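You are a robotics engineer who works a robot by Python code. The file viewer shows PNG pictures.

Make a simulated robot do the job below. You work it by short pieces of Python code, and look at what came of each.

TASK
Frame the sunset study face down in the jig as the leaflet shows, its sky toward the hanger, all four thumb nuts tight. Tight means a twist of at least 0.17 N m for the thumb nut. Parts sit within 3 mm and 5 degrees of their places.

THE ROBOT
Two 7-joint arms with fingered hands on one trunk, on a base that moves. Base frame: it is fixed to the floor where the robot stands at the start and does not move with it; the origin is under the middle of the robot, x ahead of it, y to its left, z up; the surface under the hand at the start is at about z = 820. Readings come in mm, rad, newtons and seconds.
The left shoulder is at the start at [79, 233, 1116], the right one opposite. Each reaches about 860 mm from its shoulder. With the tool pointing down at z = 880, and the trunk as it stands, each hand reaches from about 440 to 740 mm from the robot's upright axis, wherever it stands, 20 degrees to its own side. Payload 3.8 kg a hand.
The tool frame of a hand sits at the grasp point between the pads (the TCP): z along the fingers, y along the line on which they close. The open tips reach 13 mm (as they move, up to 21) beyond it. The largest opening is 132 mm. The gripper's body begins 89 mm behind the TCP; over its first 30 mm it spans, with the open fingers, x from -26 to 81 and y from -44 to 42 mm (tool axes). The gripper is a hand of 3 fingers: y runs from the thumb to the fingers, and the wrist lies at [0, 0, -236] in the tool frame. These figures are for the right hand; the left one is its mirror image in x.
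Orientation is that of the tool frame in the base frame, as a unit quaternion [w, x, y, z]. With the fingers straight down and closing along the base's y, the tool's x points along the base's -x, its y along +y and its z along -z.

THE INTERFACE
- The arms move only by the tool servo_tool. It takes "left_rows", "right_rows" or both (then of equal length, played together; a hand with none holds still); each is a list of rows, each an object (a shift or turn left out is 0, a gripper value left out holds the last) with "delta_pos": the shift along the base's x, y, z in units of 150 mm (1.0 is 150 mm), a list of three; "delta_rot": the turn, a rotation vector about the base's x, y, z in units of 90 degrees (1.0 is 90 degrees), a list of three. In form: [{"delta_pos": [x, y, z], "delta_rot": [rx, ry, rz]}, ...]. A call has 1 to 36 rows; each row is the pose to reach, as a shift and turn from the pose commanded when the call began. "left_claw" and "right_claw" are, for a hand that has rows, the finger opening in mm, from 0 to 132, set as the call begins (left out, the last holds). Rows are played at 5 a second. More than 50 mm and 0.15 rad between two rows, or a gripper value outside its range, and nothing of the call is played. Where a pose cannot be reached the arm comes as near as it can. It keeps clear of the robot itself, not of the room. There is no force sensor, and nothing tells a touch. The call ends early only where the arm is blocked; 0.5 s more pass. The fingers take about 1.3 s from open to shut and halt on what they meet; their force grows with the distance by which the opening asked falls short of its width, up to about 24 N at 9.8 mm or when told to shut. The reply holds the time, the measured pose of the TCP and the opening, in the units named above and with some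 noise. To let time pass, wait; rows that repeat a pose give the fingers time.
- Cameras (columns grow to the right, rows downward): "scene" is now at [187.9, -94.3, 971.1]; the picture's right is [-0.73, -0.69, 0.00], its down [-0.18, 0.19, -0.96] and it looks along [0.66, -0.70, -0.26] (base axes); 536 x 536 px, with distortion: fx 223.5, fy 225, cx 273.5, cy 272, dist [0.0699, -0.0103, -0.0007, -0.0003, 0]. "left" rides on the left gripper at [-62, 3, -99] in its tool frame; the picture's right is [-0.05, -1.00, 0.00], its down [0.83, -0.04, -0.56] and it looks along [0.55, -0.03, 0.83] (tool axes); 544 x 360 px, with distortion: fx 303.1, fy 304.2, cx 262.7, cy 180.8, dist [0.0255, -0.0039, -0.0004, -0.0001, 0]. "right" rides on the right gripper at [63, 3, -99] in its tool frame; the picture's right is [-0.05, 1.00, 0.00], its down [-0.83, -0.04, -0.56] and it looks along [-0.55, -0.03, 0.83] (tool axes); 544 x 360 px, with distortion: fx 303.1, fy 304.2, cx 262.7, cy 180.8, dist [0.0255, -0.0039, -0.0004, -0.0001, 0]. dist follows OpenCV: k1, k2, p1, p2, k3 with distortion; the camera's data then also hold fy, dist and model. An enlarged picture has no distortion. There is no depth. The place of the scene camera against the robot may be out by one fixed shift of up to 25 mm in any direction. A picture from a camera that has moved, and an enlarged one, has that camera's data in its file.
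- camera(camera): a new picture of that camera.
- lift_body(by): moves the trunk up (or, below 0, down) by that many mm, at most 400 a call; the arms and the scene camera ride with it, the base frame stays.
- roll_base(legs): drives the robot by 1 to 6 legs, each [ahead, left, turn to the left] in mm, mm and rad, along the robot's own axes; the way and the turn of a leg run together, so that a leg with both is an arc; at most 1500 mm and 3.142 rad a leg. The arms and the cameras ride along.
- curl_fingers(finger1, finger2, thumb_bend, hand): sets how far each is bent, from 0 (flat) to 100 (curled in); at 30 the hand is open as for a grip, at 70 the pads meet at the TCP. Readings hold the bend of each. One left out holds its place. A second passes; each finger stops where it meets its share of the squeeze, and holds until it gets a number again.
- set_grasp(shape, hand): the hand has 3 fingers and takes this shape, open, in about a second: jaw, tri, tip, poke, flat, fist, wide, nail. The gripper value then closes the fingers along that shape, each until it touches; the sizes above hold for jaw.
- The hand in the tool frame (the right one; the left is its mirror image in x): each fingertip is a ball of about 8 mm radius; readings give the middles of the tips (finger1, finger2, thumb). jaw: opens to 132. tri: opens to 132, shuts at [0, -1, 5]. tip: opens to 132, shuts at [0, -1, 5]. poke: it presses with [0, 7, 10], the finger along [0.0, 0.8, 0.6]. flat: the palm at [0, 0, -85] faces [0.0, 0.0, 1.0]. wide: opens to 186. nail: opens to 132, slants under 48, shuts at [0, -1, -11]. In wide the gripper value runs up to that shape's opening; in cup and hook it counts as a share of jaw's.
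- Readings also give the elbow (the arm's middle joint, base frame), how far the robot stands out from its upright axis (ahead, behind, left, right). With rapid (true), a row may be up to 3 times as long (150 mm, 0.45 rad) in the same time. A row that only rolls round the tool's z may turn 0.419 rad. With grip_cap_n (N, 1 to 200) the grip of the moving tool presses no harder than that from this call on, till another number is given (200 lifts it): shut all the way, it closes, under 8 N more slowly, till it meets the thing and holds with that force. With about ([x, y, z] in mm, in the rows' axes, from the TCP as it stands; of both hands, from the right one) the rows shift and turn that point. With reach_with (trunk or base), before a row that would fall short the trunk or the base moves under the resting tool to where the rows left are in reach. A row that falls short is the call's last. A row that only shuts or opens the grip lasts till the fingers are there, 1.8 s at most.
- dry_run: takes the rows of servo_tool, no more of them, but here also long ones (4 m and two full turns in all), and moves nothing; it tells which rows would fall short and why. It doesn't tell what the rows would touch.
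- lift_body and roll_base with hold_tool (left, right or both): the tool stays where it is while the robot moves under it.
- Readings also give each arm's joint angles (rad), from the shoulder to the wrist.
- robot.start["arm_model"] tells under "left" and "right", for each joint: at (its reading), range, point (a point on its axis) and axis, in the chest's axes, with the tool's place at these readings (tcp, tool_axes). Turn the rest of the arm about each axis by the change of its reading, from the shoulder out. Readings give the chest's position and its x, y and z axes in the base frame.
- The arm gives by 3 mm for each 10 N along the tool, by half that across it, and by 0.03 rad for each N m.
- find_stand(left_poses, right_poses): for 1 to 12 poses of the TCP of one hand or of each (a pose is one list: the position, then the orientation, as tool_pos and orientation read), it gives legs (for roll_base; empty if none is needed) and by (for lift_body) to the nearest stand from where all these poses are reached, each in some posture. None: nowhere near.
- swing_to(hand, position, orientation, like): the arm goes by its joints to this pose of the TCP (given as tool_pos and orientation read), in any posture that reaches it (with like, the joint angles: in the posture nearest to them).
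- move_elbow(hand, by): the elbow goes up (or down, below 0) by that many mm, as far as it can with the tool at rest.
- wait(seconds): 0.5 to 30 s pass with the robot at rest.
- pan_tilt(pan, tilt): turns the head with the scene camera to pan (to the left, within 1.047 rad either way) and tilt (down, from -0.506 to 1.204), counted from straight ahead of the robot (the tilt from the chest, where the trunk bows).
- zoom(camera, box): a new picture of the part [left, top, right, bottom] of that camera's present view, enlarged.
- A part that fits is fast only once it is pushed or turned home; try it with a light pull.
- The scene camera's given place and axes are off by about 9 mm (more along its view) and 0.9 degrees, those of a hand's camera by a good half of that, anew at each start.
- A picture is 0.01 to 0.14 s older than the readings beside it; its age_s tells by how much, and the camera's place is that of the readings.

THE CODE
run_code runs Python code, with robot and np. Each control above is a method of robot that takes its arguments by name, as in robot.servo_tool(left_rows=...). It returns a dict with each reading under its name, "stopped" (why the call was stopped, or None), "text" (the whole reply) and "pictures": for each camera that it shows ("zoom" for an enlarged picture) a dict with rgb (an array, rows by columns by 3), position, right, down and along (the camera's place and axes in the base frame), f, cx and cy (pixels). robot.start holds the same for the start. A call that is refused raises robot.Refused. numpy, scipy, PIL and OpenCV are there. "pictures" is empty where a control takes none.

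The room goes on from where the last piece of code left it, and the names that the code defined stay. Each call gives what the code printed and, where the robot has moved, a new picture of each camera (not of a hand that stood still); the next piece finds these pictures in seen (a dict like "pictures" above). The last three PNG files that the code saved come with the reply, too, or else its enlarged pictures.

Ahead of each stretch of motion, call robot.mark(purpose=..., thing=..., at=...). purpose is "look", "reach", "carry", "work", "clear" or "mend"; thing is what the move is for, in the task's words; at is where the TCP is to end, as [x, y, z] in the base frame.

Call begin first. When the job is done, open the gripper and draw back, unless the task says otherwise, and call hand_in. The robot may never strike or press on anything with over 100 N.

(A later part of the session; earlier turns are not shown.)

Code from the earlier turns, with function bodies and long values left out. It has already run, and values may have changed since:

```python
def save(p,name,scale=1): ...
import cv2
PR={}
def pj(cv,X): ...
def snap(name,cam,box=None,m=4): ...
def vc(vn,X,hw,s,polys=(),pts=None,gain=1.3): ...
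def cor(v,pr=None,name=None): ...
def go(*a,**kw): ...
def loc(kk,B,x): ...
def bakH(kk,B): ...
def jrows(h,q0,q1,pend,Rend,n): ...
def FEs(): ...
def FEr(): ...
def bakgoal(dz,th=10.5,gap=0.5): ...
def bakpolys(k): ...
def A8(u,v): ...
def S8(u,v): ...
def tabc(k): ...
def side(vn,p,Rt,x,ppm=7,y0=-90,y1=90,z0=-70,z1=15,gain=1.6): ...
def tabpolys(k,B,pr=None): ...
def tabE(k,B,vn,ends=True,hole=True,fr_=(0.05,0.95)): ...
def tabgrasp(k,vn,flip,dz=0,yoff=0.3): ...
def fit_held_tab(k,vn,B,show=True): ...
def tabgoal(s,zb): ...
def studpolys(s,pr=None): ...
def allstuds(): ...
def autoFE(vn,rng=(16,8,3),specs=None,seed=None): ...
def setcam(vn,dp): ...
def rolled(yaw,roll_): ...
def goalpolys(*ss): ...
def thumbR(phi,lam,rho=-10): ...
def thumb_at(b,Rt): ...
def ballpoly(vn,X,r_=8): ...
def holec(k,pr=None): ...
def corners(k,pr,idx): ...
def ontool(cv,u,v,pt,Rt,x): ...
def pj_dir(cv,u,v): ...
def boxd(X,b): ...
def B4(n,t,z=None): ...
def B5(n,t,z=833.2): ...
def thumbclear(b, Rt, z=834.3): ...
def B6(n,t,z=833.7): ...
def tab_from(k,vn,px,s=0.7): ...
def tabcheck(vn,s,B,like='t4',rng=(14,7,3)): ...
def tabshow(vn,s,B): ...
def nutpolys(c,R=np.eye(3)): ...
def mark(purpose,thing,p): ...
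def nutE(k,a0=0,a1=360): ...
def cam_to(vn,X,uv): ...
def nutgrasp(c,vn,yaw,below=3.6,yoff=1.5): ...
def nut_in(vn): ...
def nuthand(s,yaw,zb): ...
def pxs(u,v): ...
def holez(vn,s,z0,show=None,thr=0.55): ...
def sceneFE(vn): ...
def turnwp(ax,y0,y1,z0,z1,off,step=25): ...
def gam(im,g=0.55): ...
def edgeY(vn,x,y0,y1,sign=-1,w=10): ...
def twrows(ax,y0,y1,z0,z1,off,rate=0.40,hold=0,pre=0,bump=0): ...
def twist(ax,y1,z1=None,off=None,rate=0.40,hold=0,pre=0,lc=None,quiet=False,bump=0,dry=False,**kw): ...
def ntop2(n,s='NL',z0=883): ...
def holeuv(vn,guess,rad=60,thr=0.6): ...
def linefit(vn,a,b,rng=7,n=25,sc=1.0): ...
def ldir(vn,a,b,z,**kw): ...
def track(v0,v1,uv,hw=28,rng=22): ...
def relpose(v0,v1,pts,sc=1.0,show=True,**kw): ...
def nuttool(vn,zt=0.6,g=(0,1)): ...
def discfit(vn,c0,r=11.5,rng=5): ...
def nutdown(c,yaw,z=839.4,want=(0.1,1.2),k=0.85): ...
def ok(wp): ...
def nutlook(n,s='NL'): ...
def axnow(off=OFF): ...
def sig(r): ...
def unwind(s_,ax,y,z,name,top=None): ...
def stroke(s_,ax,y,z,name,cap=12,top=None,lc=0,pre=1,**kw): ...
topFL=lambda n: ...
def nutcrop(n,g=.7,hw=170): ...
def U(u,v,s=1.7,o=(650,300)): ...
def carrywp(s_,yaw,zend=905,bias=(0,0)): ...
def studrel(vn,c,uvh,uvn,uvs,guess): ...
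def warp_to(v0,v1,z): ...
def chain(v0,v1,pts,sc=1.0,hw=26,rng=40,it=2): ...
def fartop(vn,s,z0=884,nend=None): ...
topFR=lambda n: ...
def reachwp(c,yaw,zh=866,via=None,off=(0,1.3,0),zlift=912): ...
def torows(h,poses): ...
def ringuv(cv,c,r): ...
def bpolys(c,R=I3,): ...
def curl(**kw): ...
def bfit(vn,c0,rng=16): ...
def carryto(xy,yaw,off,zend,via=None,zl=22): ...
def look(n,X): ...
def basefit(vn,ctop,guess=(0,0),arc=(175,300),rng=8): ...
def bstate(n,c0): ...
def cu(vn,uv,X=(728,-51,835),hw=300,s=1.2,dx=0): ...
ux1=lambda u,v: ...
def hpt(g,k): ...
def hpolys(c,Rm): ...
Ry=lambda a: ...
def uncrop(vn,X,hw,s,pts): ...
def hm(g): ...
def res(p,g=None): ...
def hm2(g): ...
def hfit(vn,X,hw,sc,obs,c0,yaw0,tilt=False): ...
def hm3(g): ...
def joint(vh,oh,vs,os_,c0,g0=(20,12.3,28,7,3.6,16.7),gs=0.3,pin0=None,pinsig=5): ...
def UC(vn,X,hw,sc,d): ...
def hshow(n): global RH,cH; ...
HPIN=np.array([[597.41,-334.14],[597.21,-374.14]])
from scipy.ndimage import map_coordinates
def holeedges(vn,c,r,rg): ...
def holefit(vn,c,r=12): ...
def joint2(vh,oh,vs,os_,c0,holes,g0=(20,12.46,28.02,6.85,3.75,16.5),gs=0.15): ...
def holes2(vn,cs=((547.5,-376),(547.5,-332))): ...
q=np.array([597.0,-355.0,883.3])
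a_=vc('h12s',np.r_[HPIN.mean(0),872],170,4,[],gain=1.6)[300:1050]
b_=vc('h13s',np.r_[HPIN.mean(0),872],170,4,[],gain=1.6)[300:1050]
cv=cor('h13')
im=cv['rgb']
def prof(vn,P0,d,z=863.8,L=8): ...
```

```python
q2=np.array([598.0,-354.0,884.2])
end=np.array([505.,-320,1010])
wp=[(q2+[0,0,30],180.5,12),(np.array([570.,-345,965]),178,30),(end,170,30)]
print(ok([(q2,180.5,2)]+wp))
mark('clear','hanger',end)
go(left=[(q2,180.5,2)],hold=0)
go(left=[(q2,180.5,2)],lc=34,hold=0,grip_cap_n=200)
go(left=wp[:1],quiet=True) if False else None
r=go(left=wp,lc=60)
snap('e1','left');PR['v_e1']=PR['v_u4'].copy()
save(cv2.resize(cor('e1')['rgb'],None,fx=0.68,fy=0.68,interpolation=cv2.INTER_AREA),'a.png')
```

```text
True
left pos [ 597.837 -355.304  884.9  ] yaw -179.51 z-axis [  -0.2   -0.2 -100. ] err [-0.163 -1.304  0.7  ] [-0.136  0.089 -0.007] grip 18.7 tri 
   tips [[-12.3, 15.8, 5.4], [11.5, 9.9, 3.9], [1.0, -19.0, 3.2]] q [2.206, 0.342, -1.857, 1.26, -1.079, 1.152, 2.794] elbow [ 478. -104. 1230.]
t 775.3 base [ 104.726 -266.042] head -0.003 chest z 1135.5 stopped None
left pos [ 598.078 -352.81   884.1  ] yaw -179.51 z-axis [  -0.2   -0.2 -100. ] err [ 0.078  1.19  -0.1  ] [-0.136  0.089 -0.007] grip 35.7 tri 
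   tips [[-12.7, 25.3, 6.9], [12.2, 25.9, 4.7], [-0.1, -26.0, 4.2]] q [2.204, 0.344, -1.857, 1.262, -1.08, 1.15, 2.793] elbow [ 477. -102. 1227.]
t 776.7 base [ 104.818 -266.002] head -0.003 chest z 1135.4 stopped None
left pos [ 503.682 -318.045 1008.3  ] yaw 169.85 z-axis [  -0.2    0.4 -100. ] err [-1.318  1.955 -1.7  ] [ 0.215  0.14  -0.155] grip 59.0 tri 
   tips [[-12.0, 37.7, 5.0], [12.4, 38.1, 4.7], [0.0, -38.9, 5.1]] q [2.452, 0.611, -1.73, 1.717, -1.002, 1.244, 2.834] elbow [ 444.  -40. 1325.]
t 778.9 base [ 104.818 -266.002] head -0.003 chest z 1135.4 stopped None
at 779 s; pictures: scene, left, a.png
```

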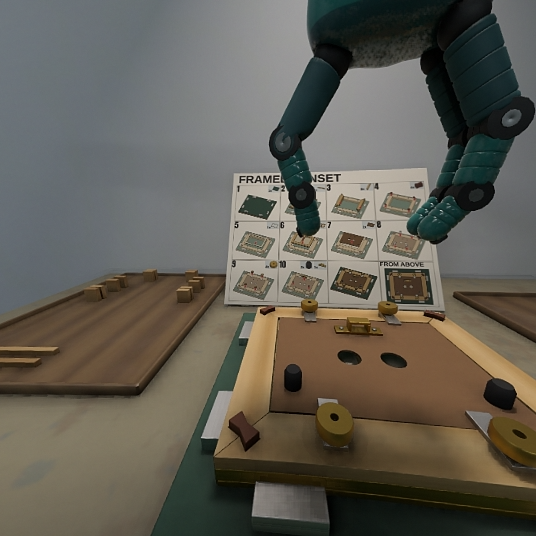

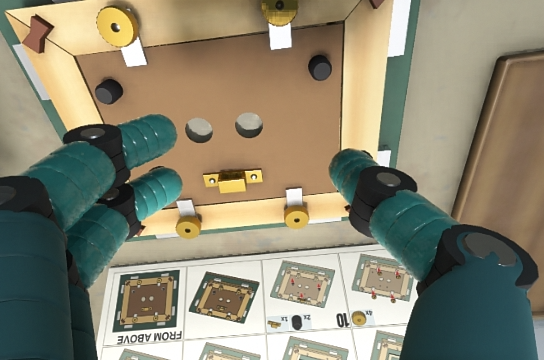

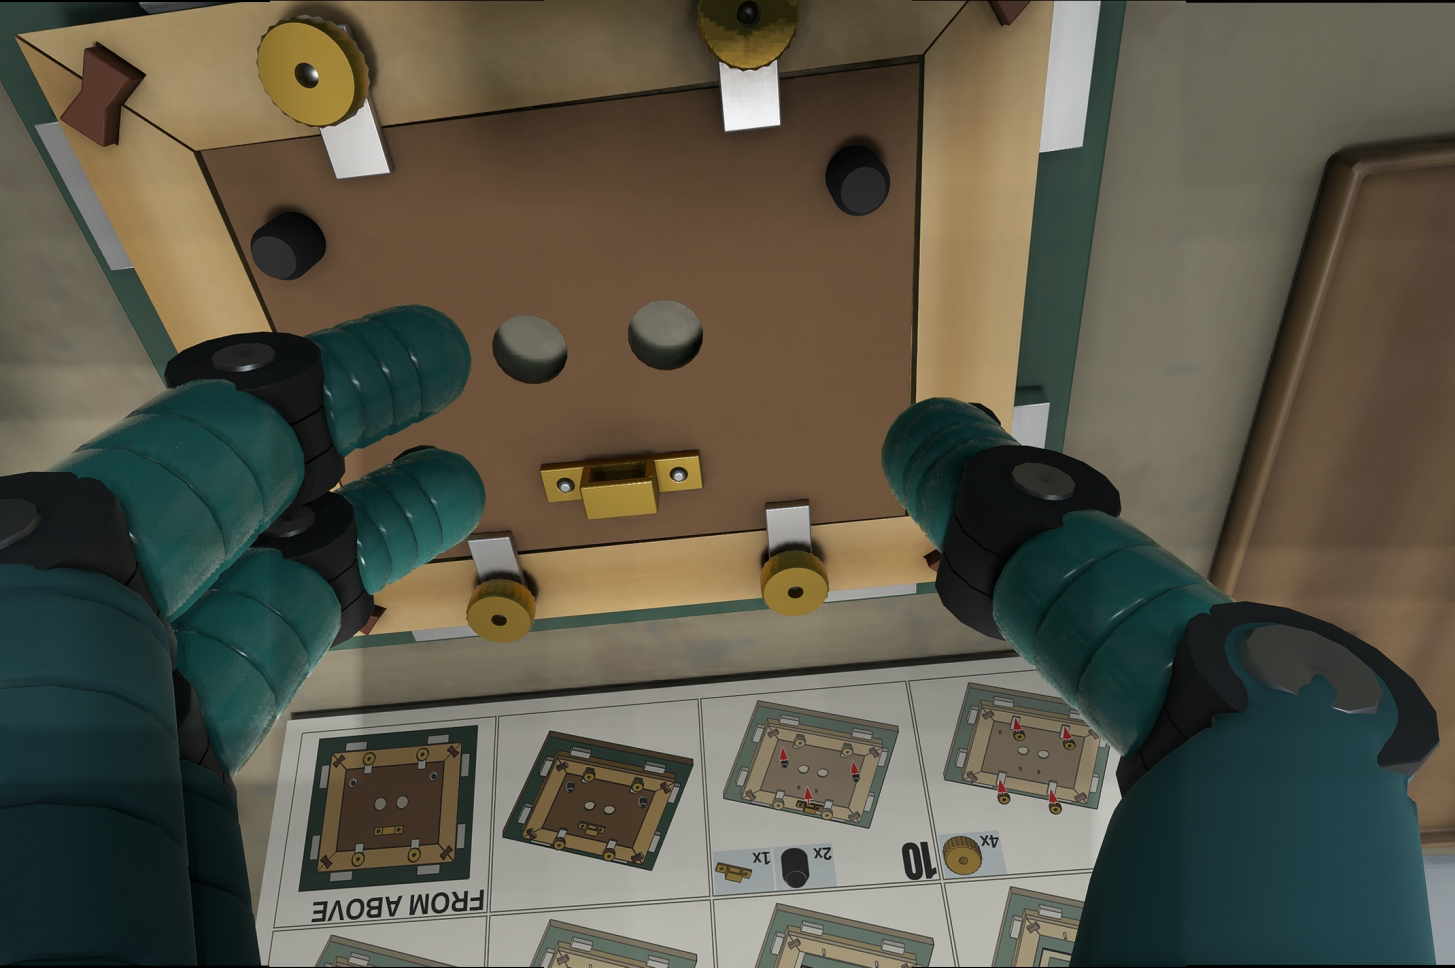

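```python
z1=robot.zoom(camera='left',box=[180,262,272,326])['pictures']['zoom']['rgb']
z2=robot.zoom(camera='left',box=[102,262,194,338])['pictures']['zoom']['rgb']
z1=cv2.resize(np.ascontiguousarray(z1[::-1,::-1]),None,fx=2.4,fy=2.4,interpolation=cv2.INTER_CUBIC)
z2=cv2.resize(np.ascontiguousarray(z2[::-1,::-1]),None,fx=2.4,fy=2.4,interpolation=cv2.INTER_CUBIC)
print(z1.shape,z2.shape)
save(z1,'a.png');save(z2,'b.png')
snap('e2','scene',[190,280,536,536],4);PR['v_e2']=PR['v_u4s'].copy()
im=cor('e2')['rgb'];print(im.shape)
save(cv2.resize(im,None,fx=1400/im.shape[1],fy=1400/im.shape[1],interpolation=cv2.INTER_AREA),'c.png')
```

```text
(859, 1306, 3) (859, 1306, 3)
(953, 1314, 3)
at 779 s; pictures: a.png, b.png, c.png
```

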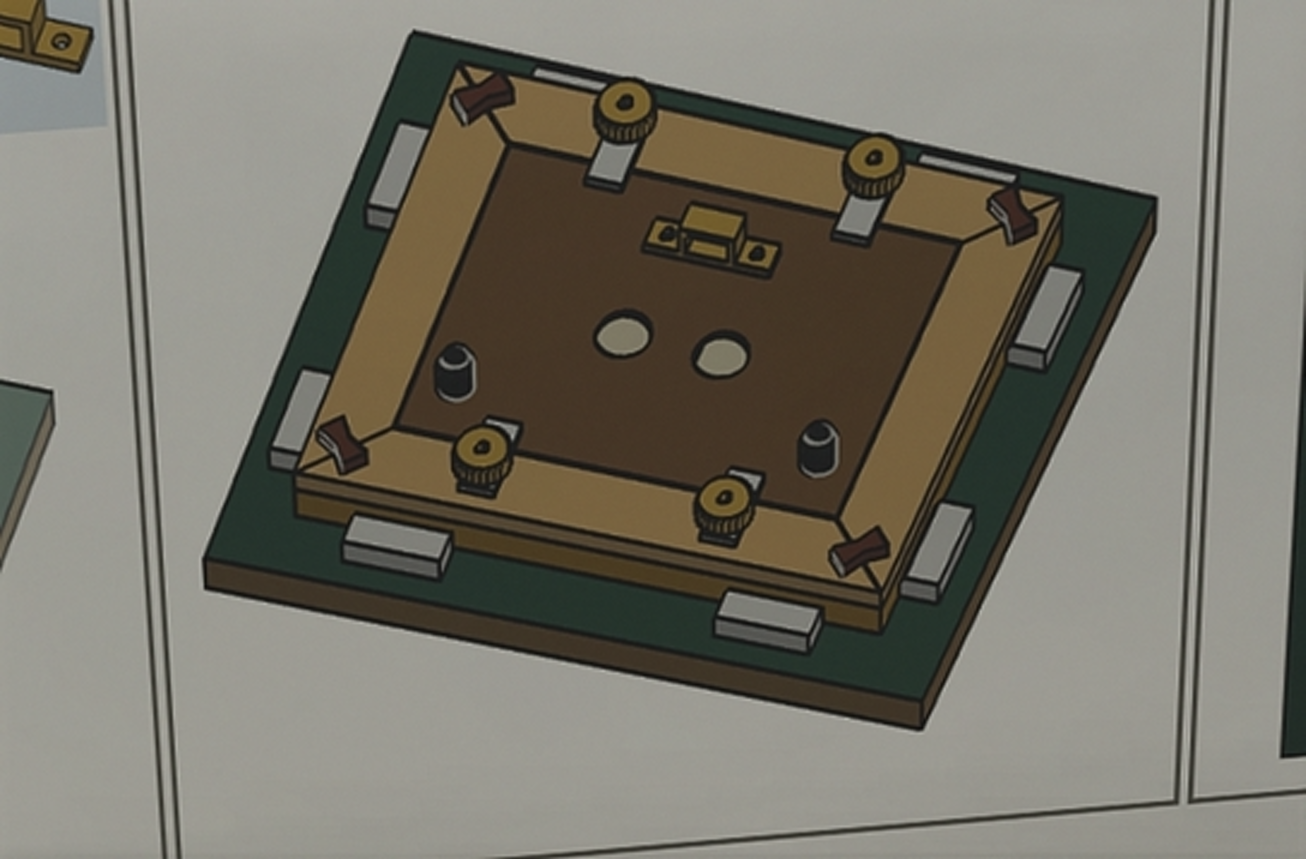

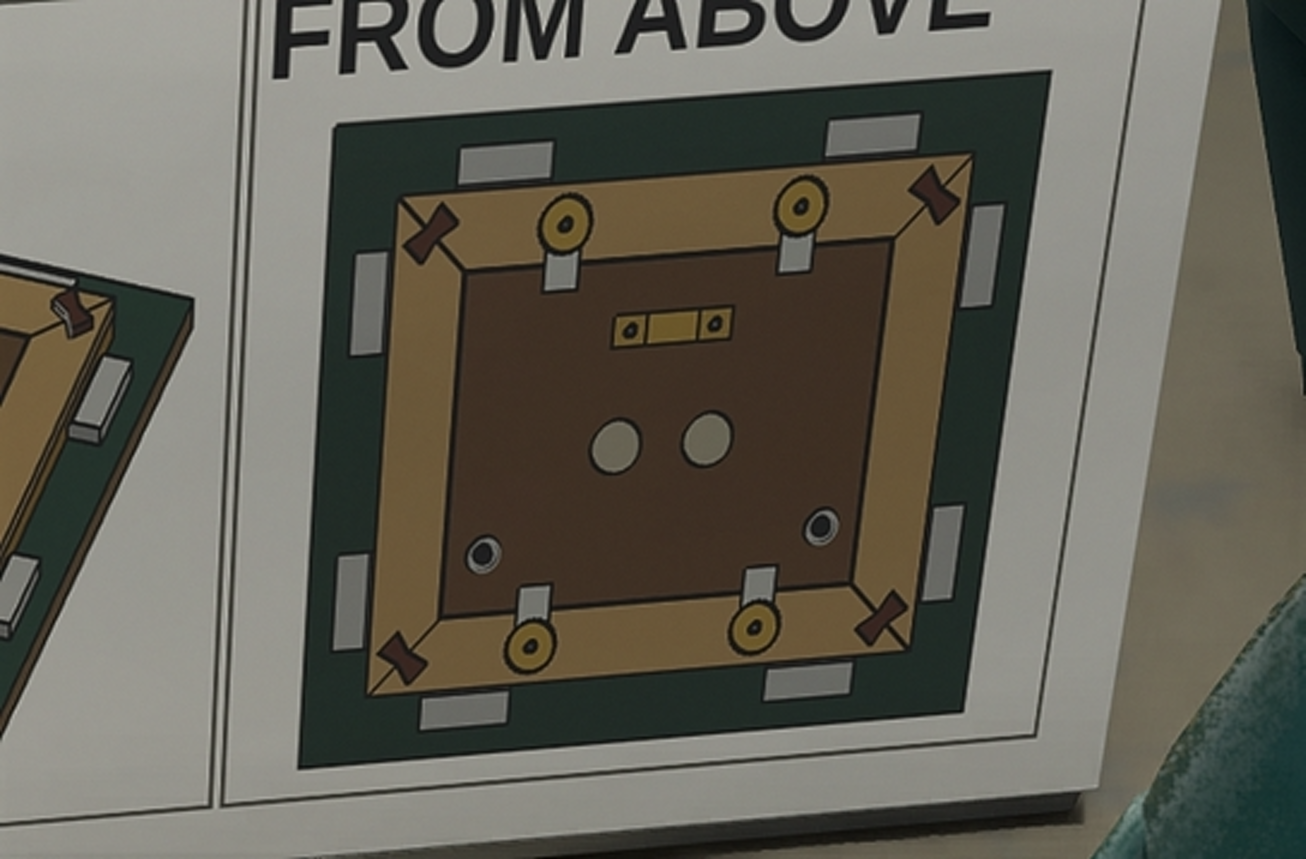

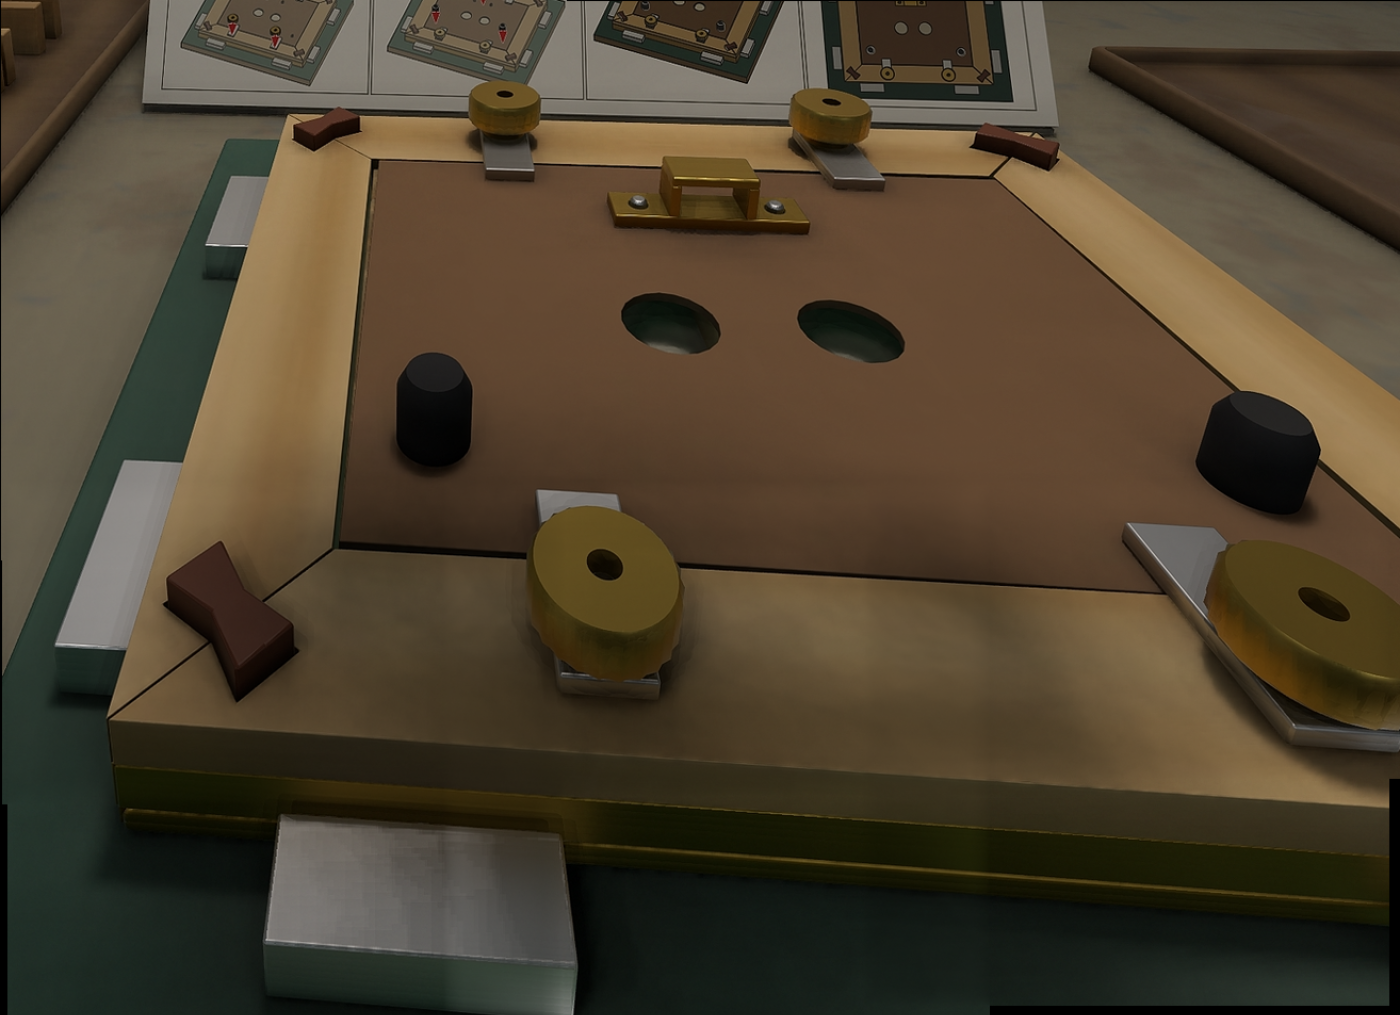

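```python
z=robot.zoom(camera='left',box=[186,266,276,326])['pictures']['zoom']['rgb']
z=np.ascontiguousarray(z[::-1,::-1])
k=cv2.resize(z[160:290,130:420],None,fx=5,fy=5,interpolation=cv2.INTER_CUBIC)
save(gam(k,0.8),'a.png')
snap('e3','right')
im=cor('e3')['rgb'];save(cv2.resize(im,None,fx=0.66,fy=0.66,interpolation=cv2.INTER_AREA),'b.png')
im=cor('e1')['rgb'];save(cv2.resize(im[0:420,0:700],None,fx=2,fy=2,interpolation=cv2.INTER_CUBIC),'c.png')
```

```text
at 779 s; pictures: a.png, b.png, c.png
```

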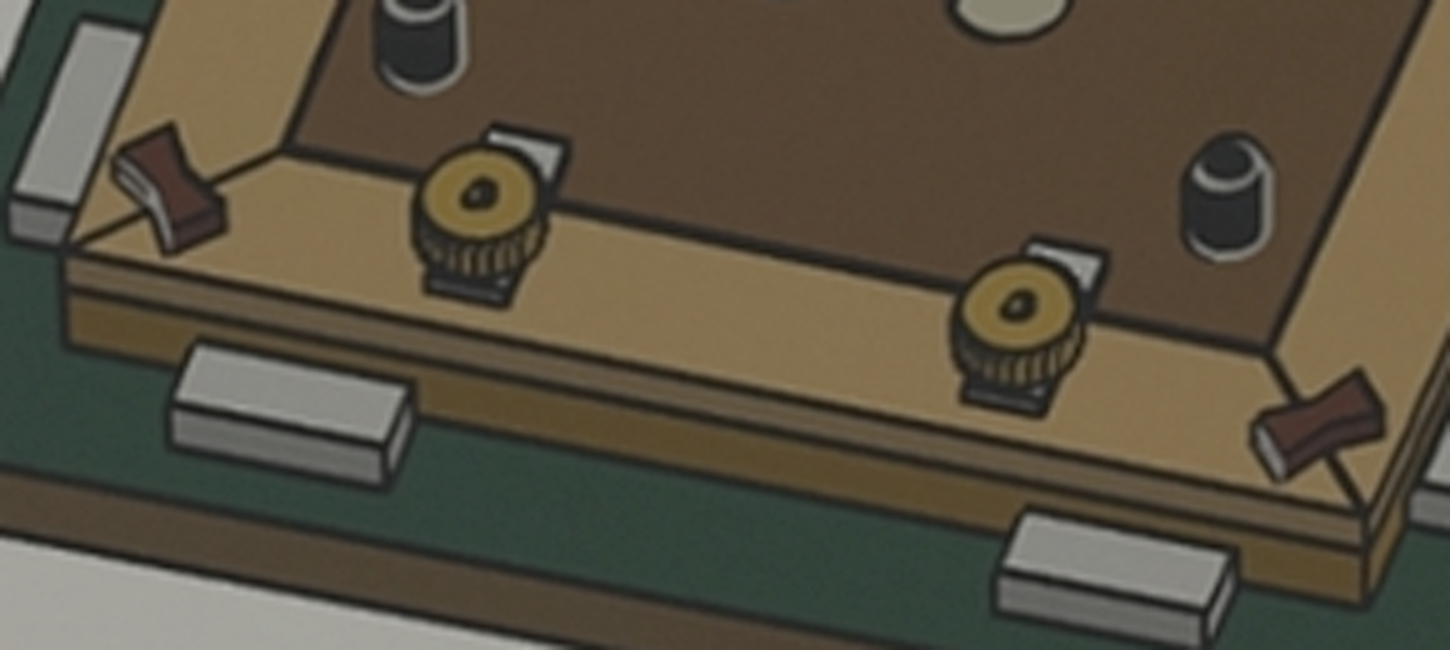

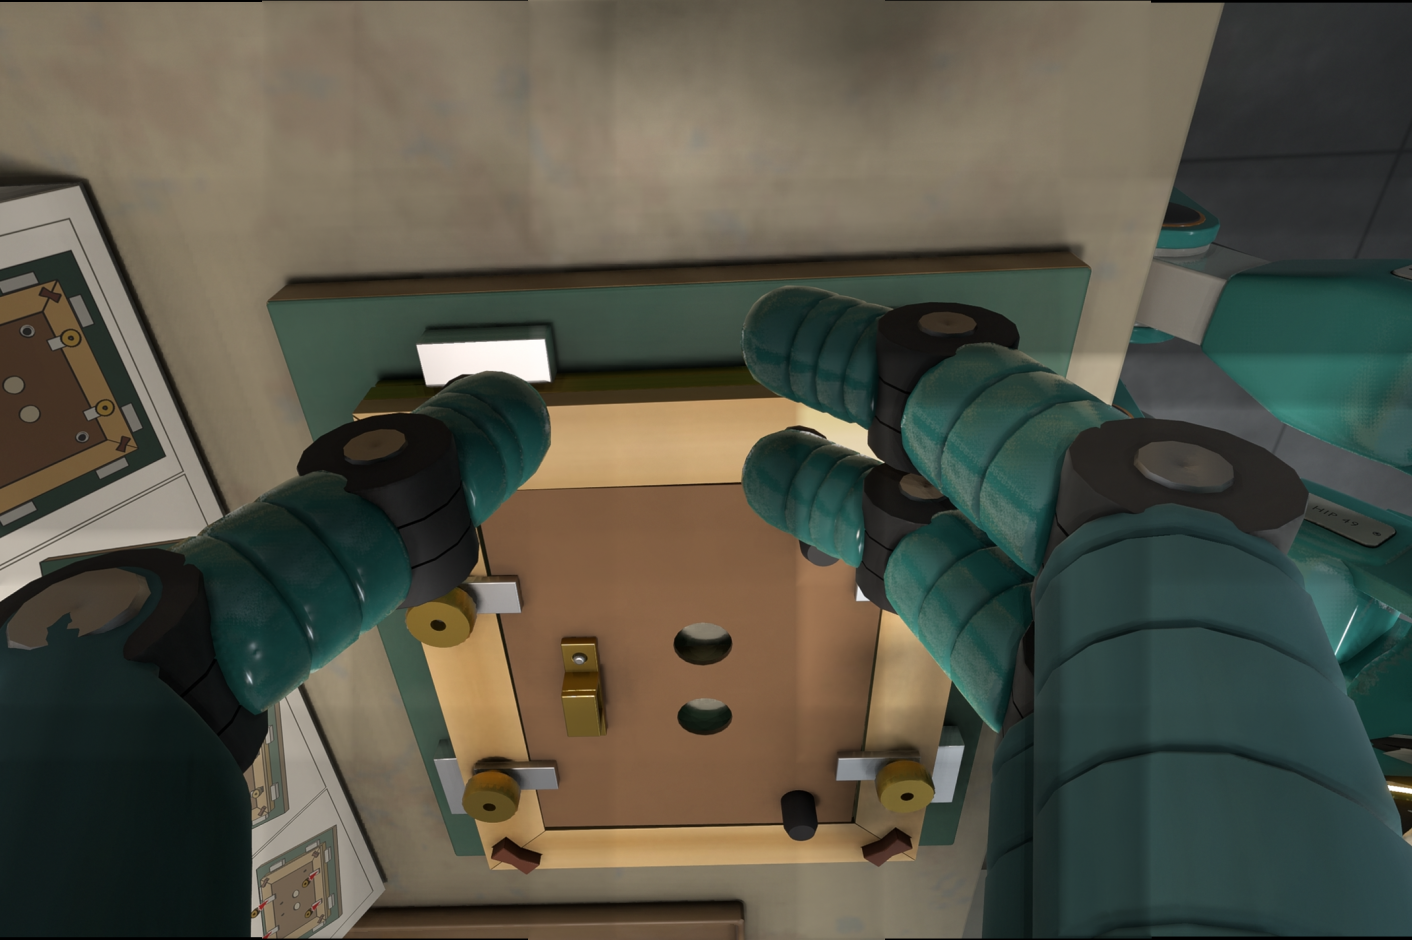

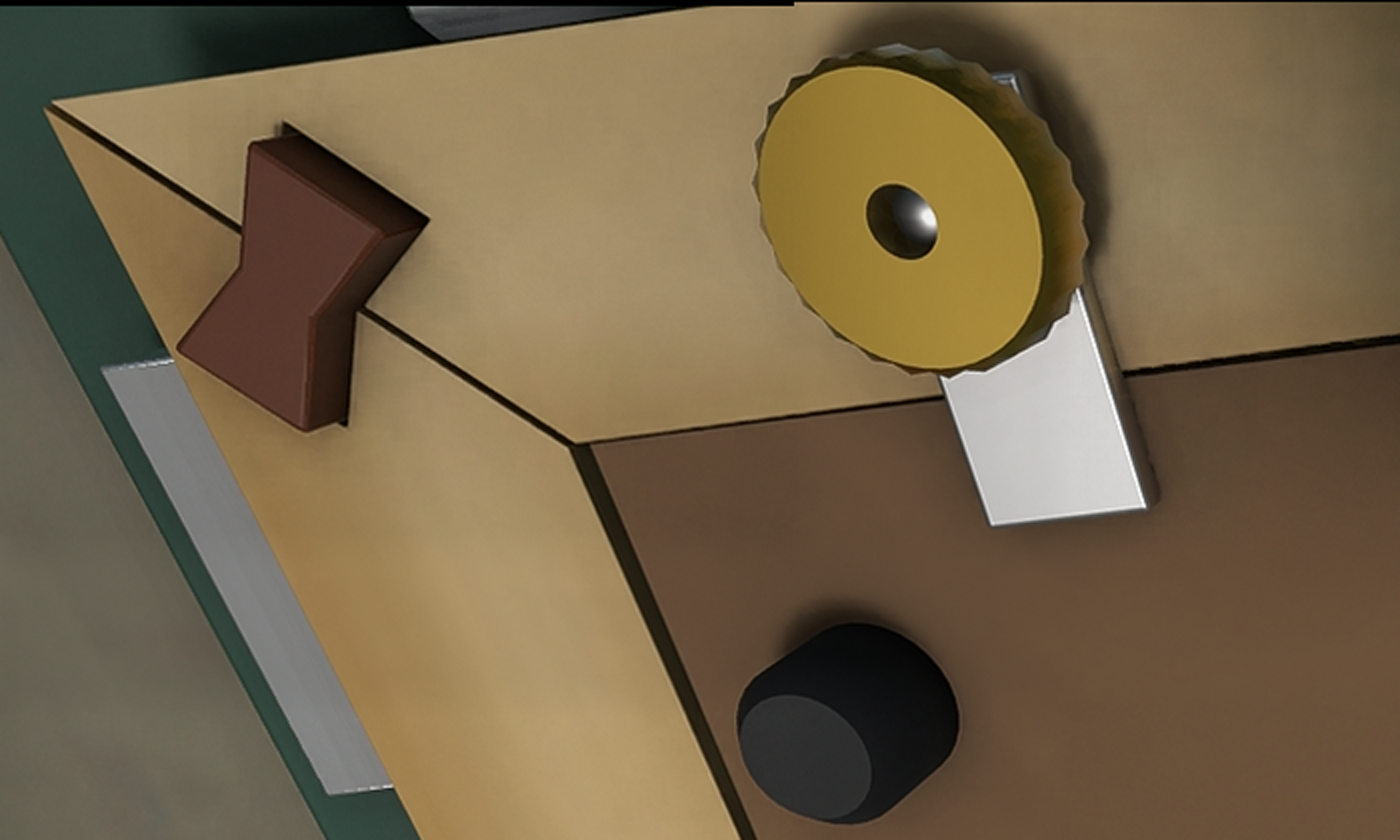

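Request:
hand_in()

```text
Handed in.
```

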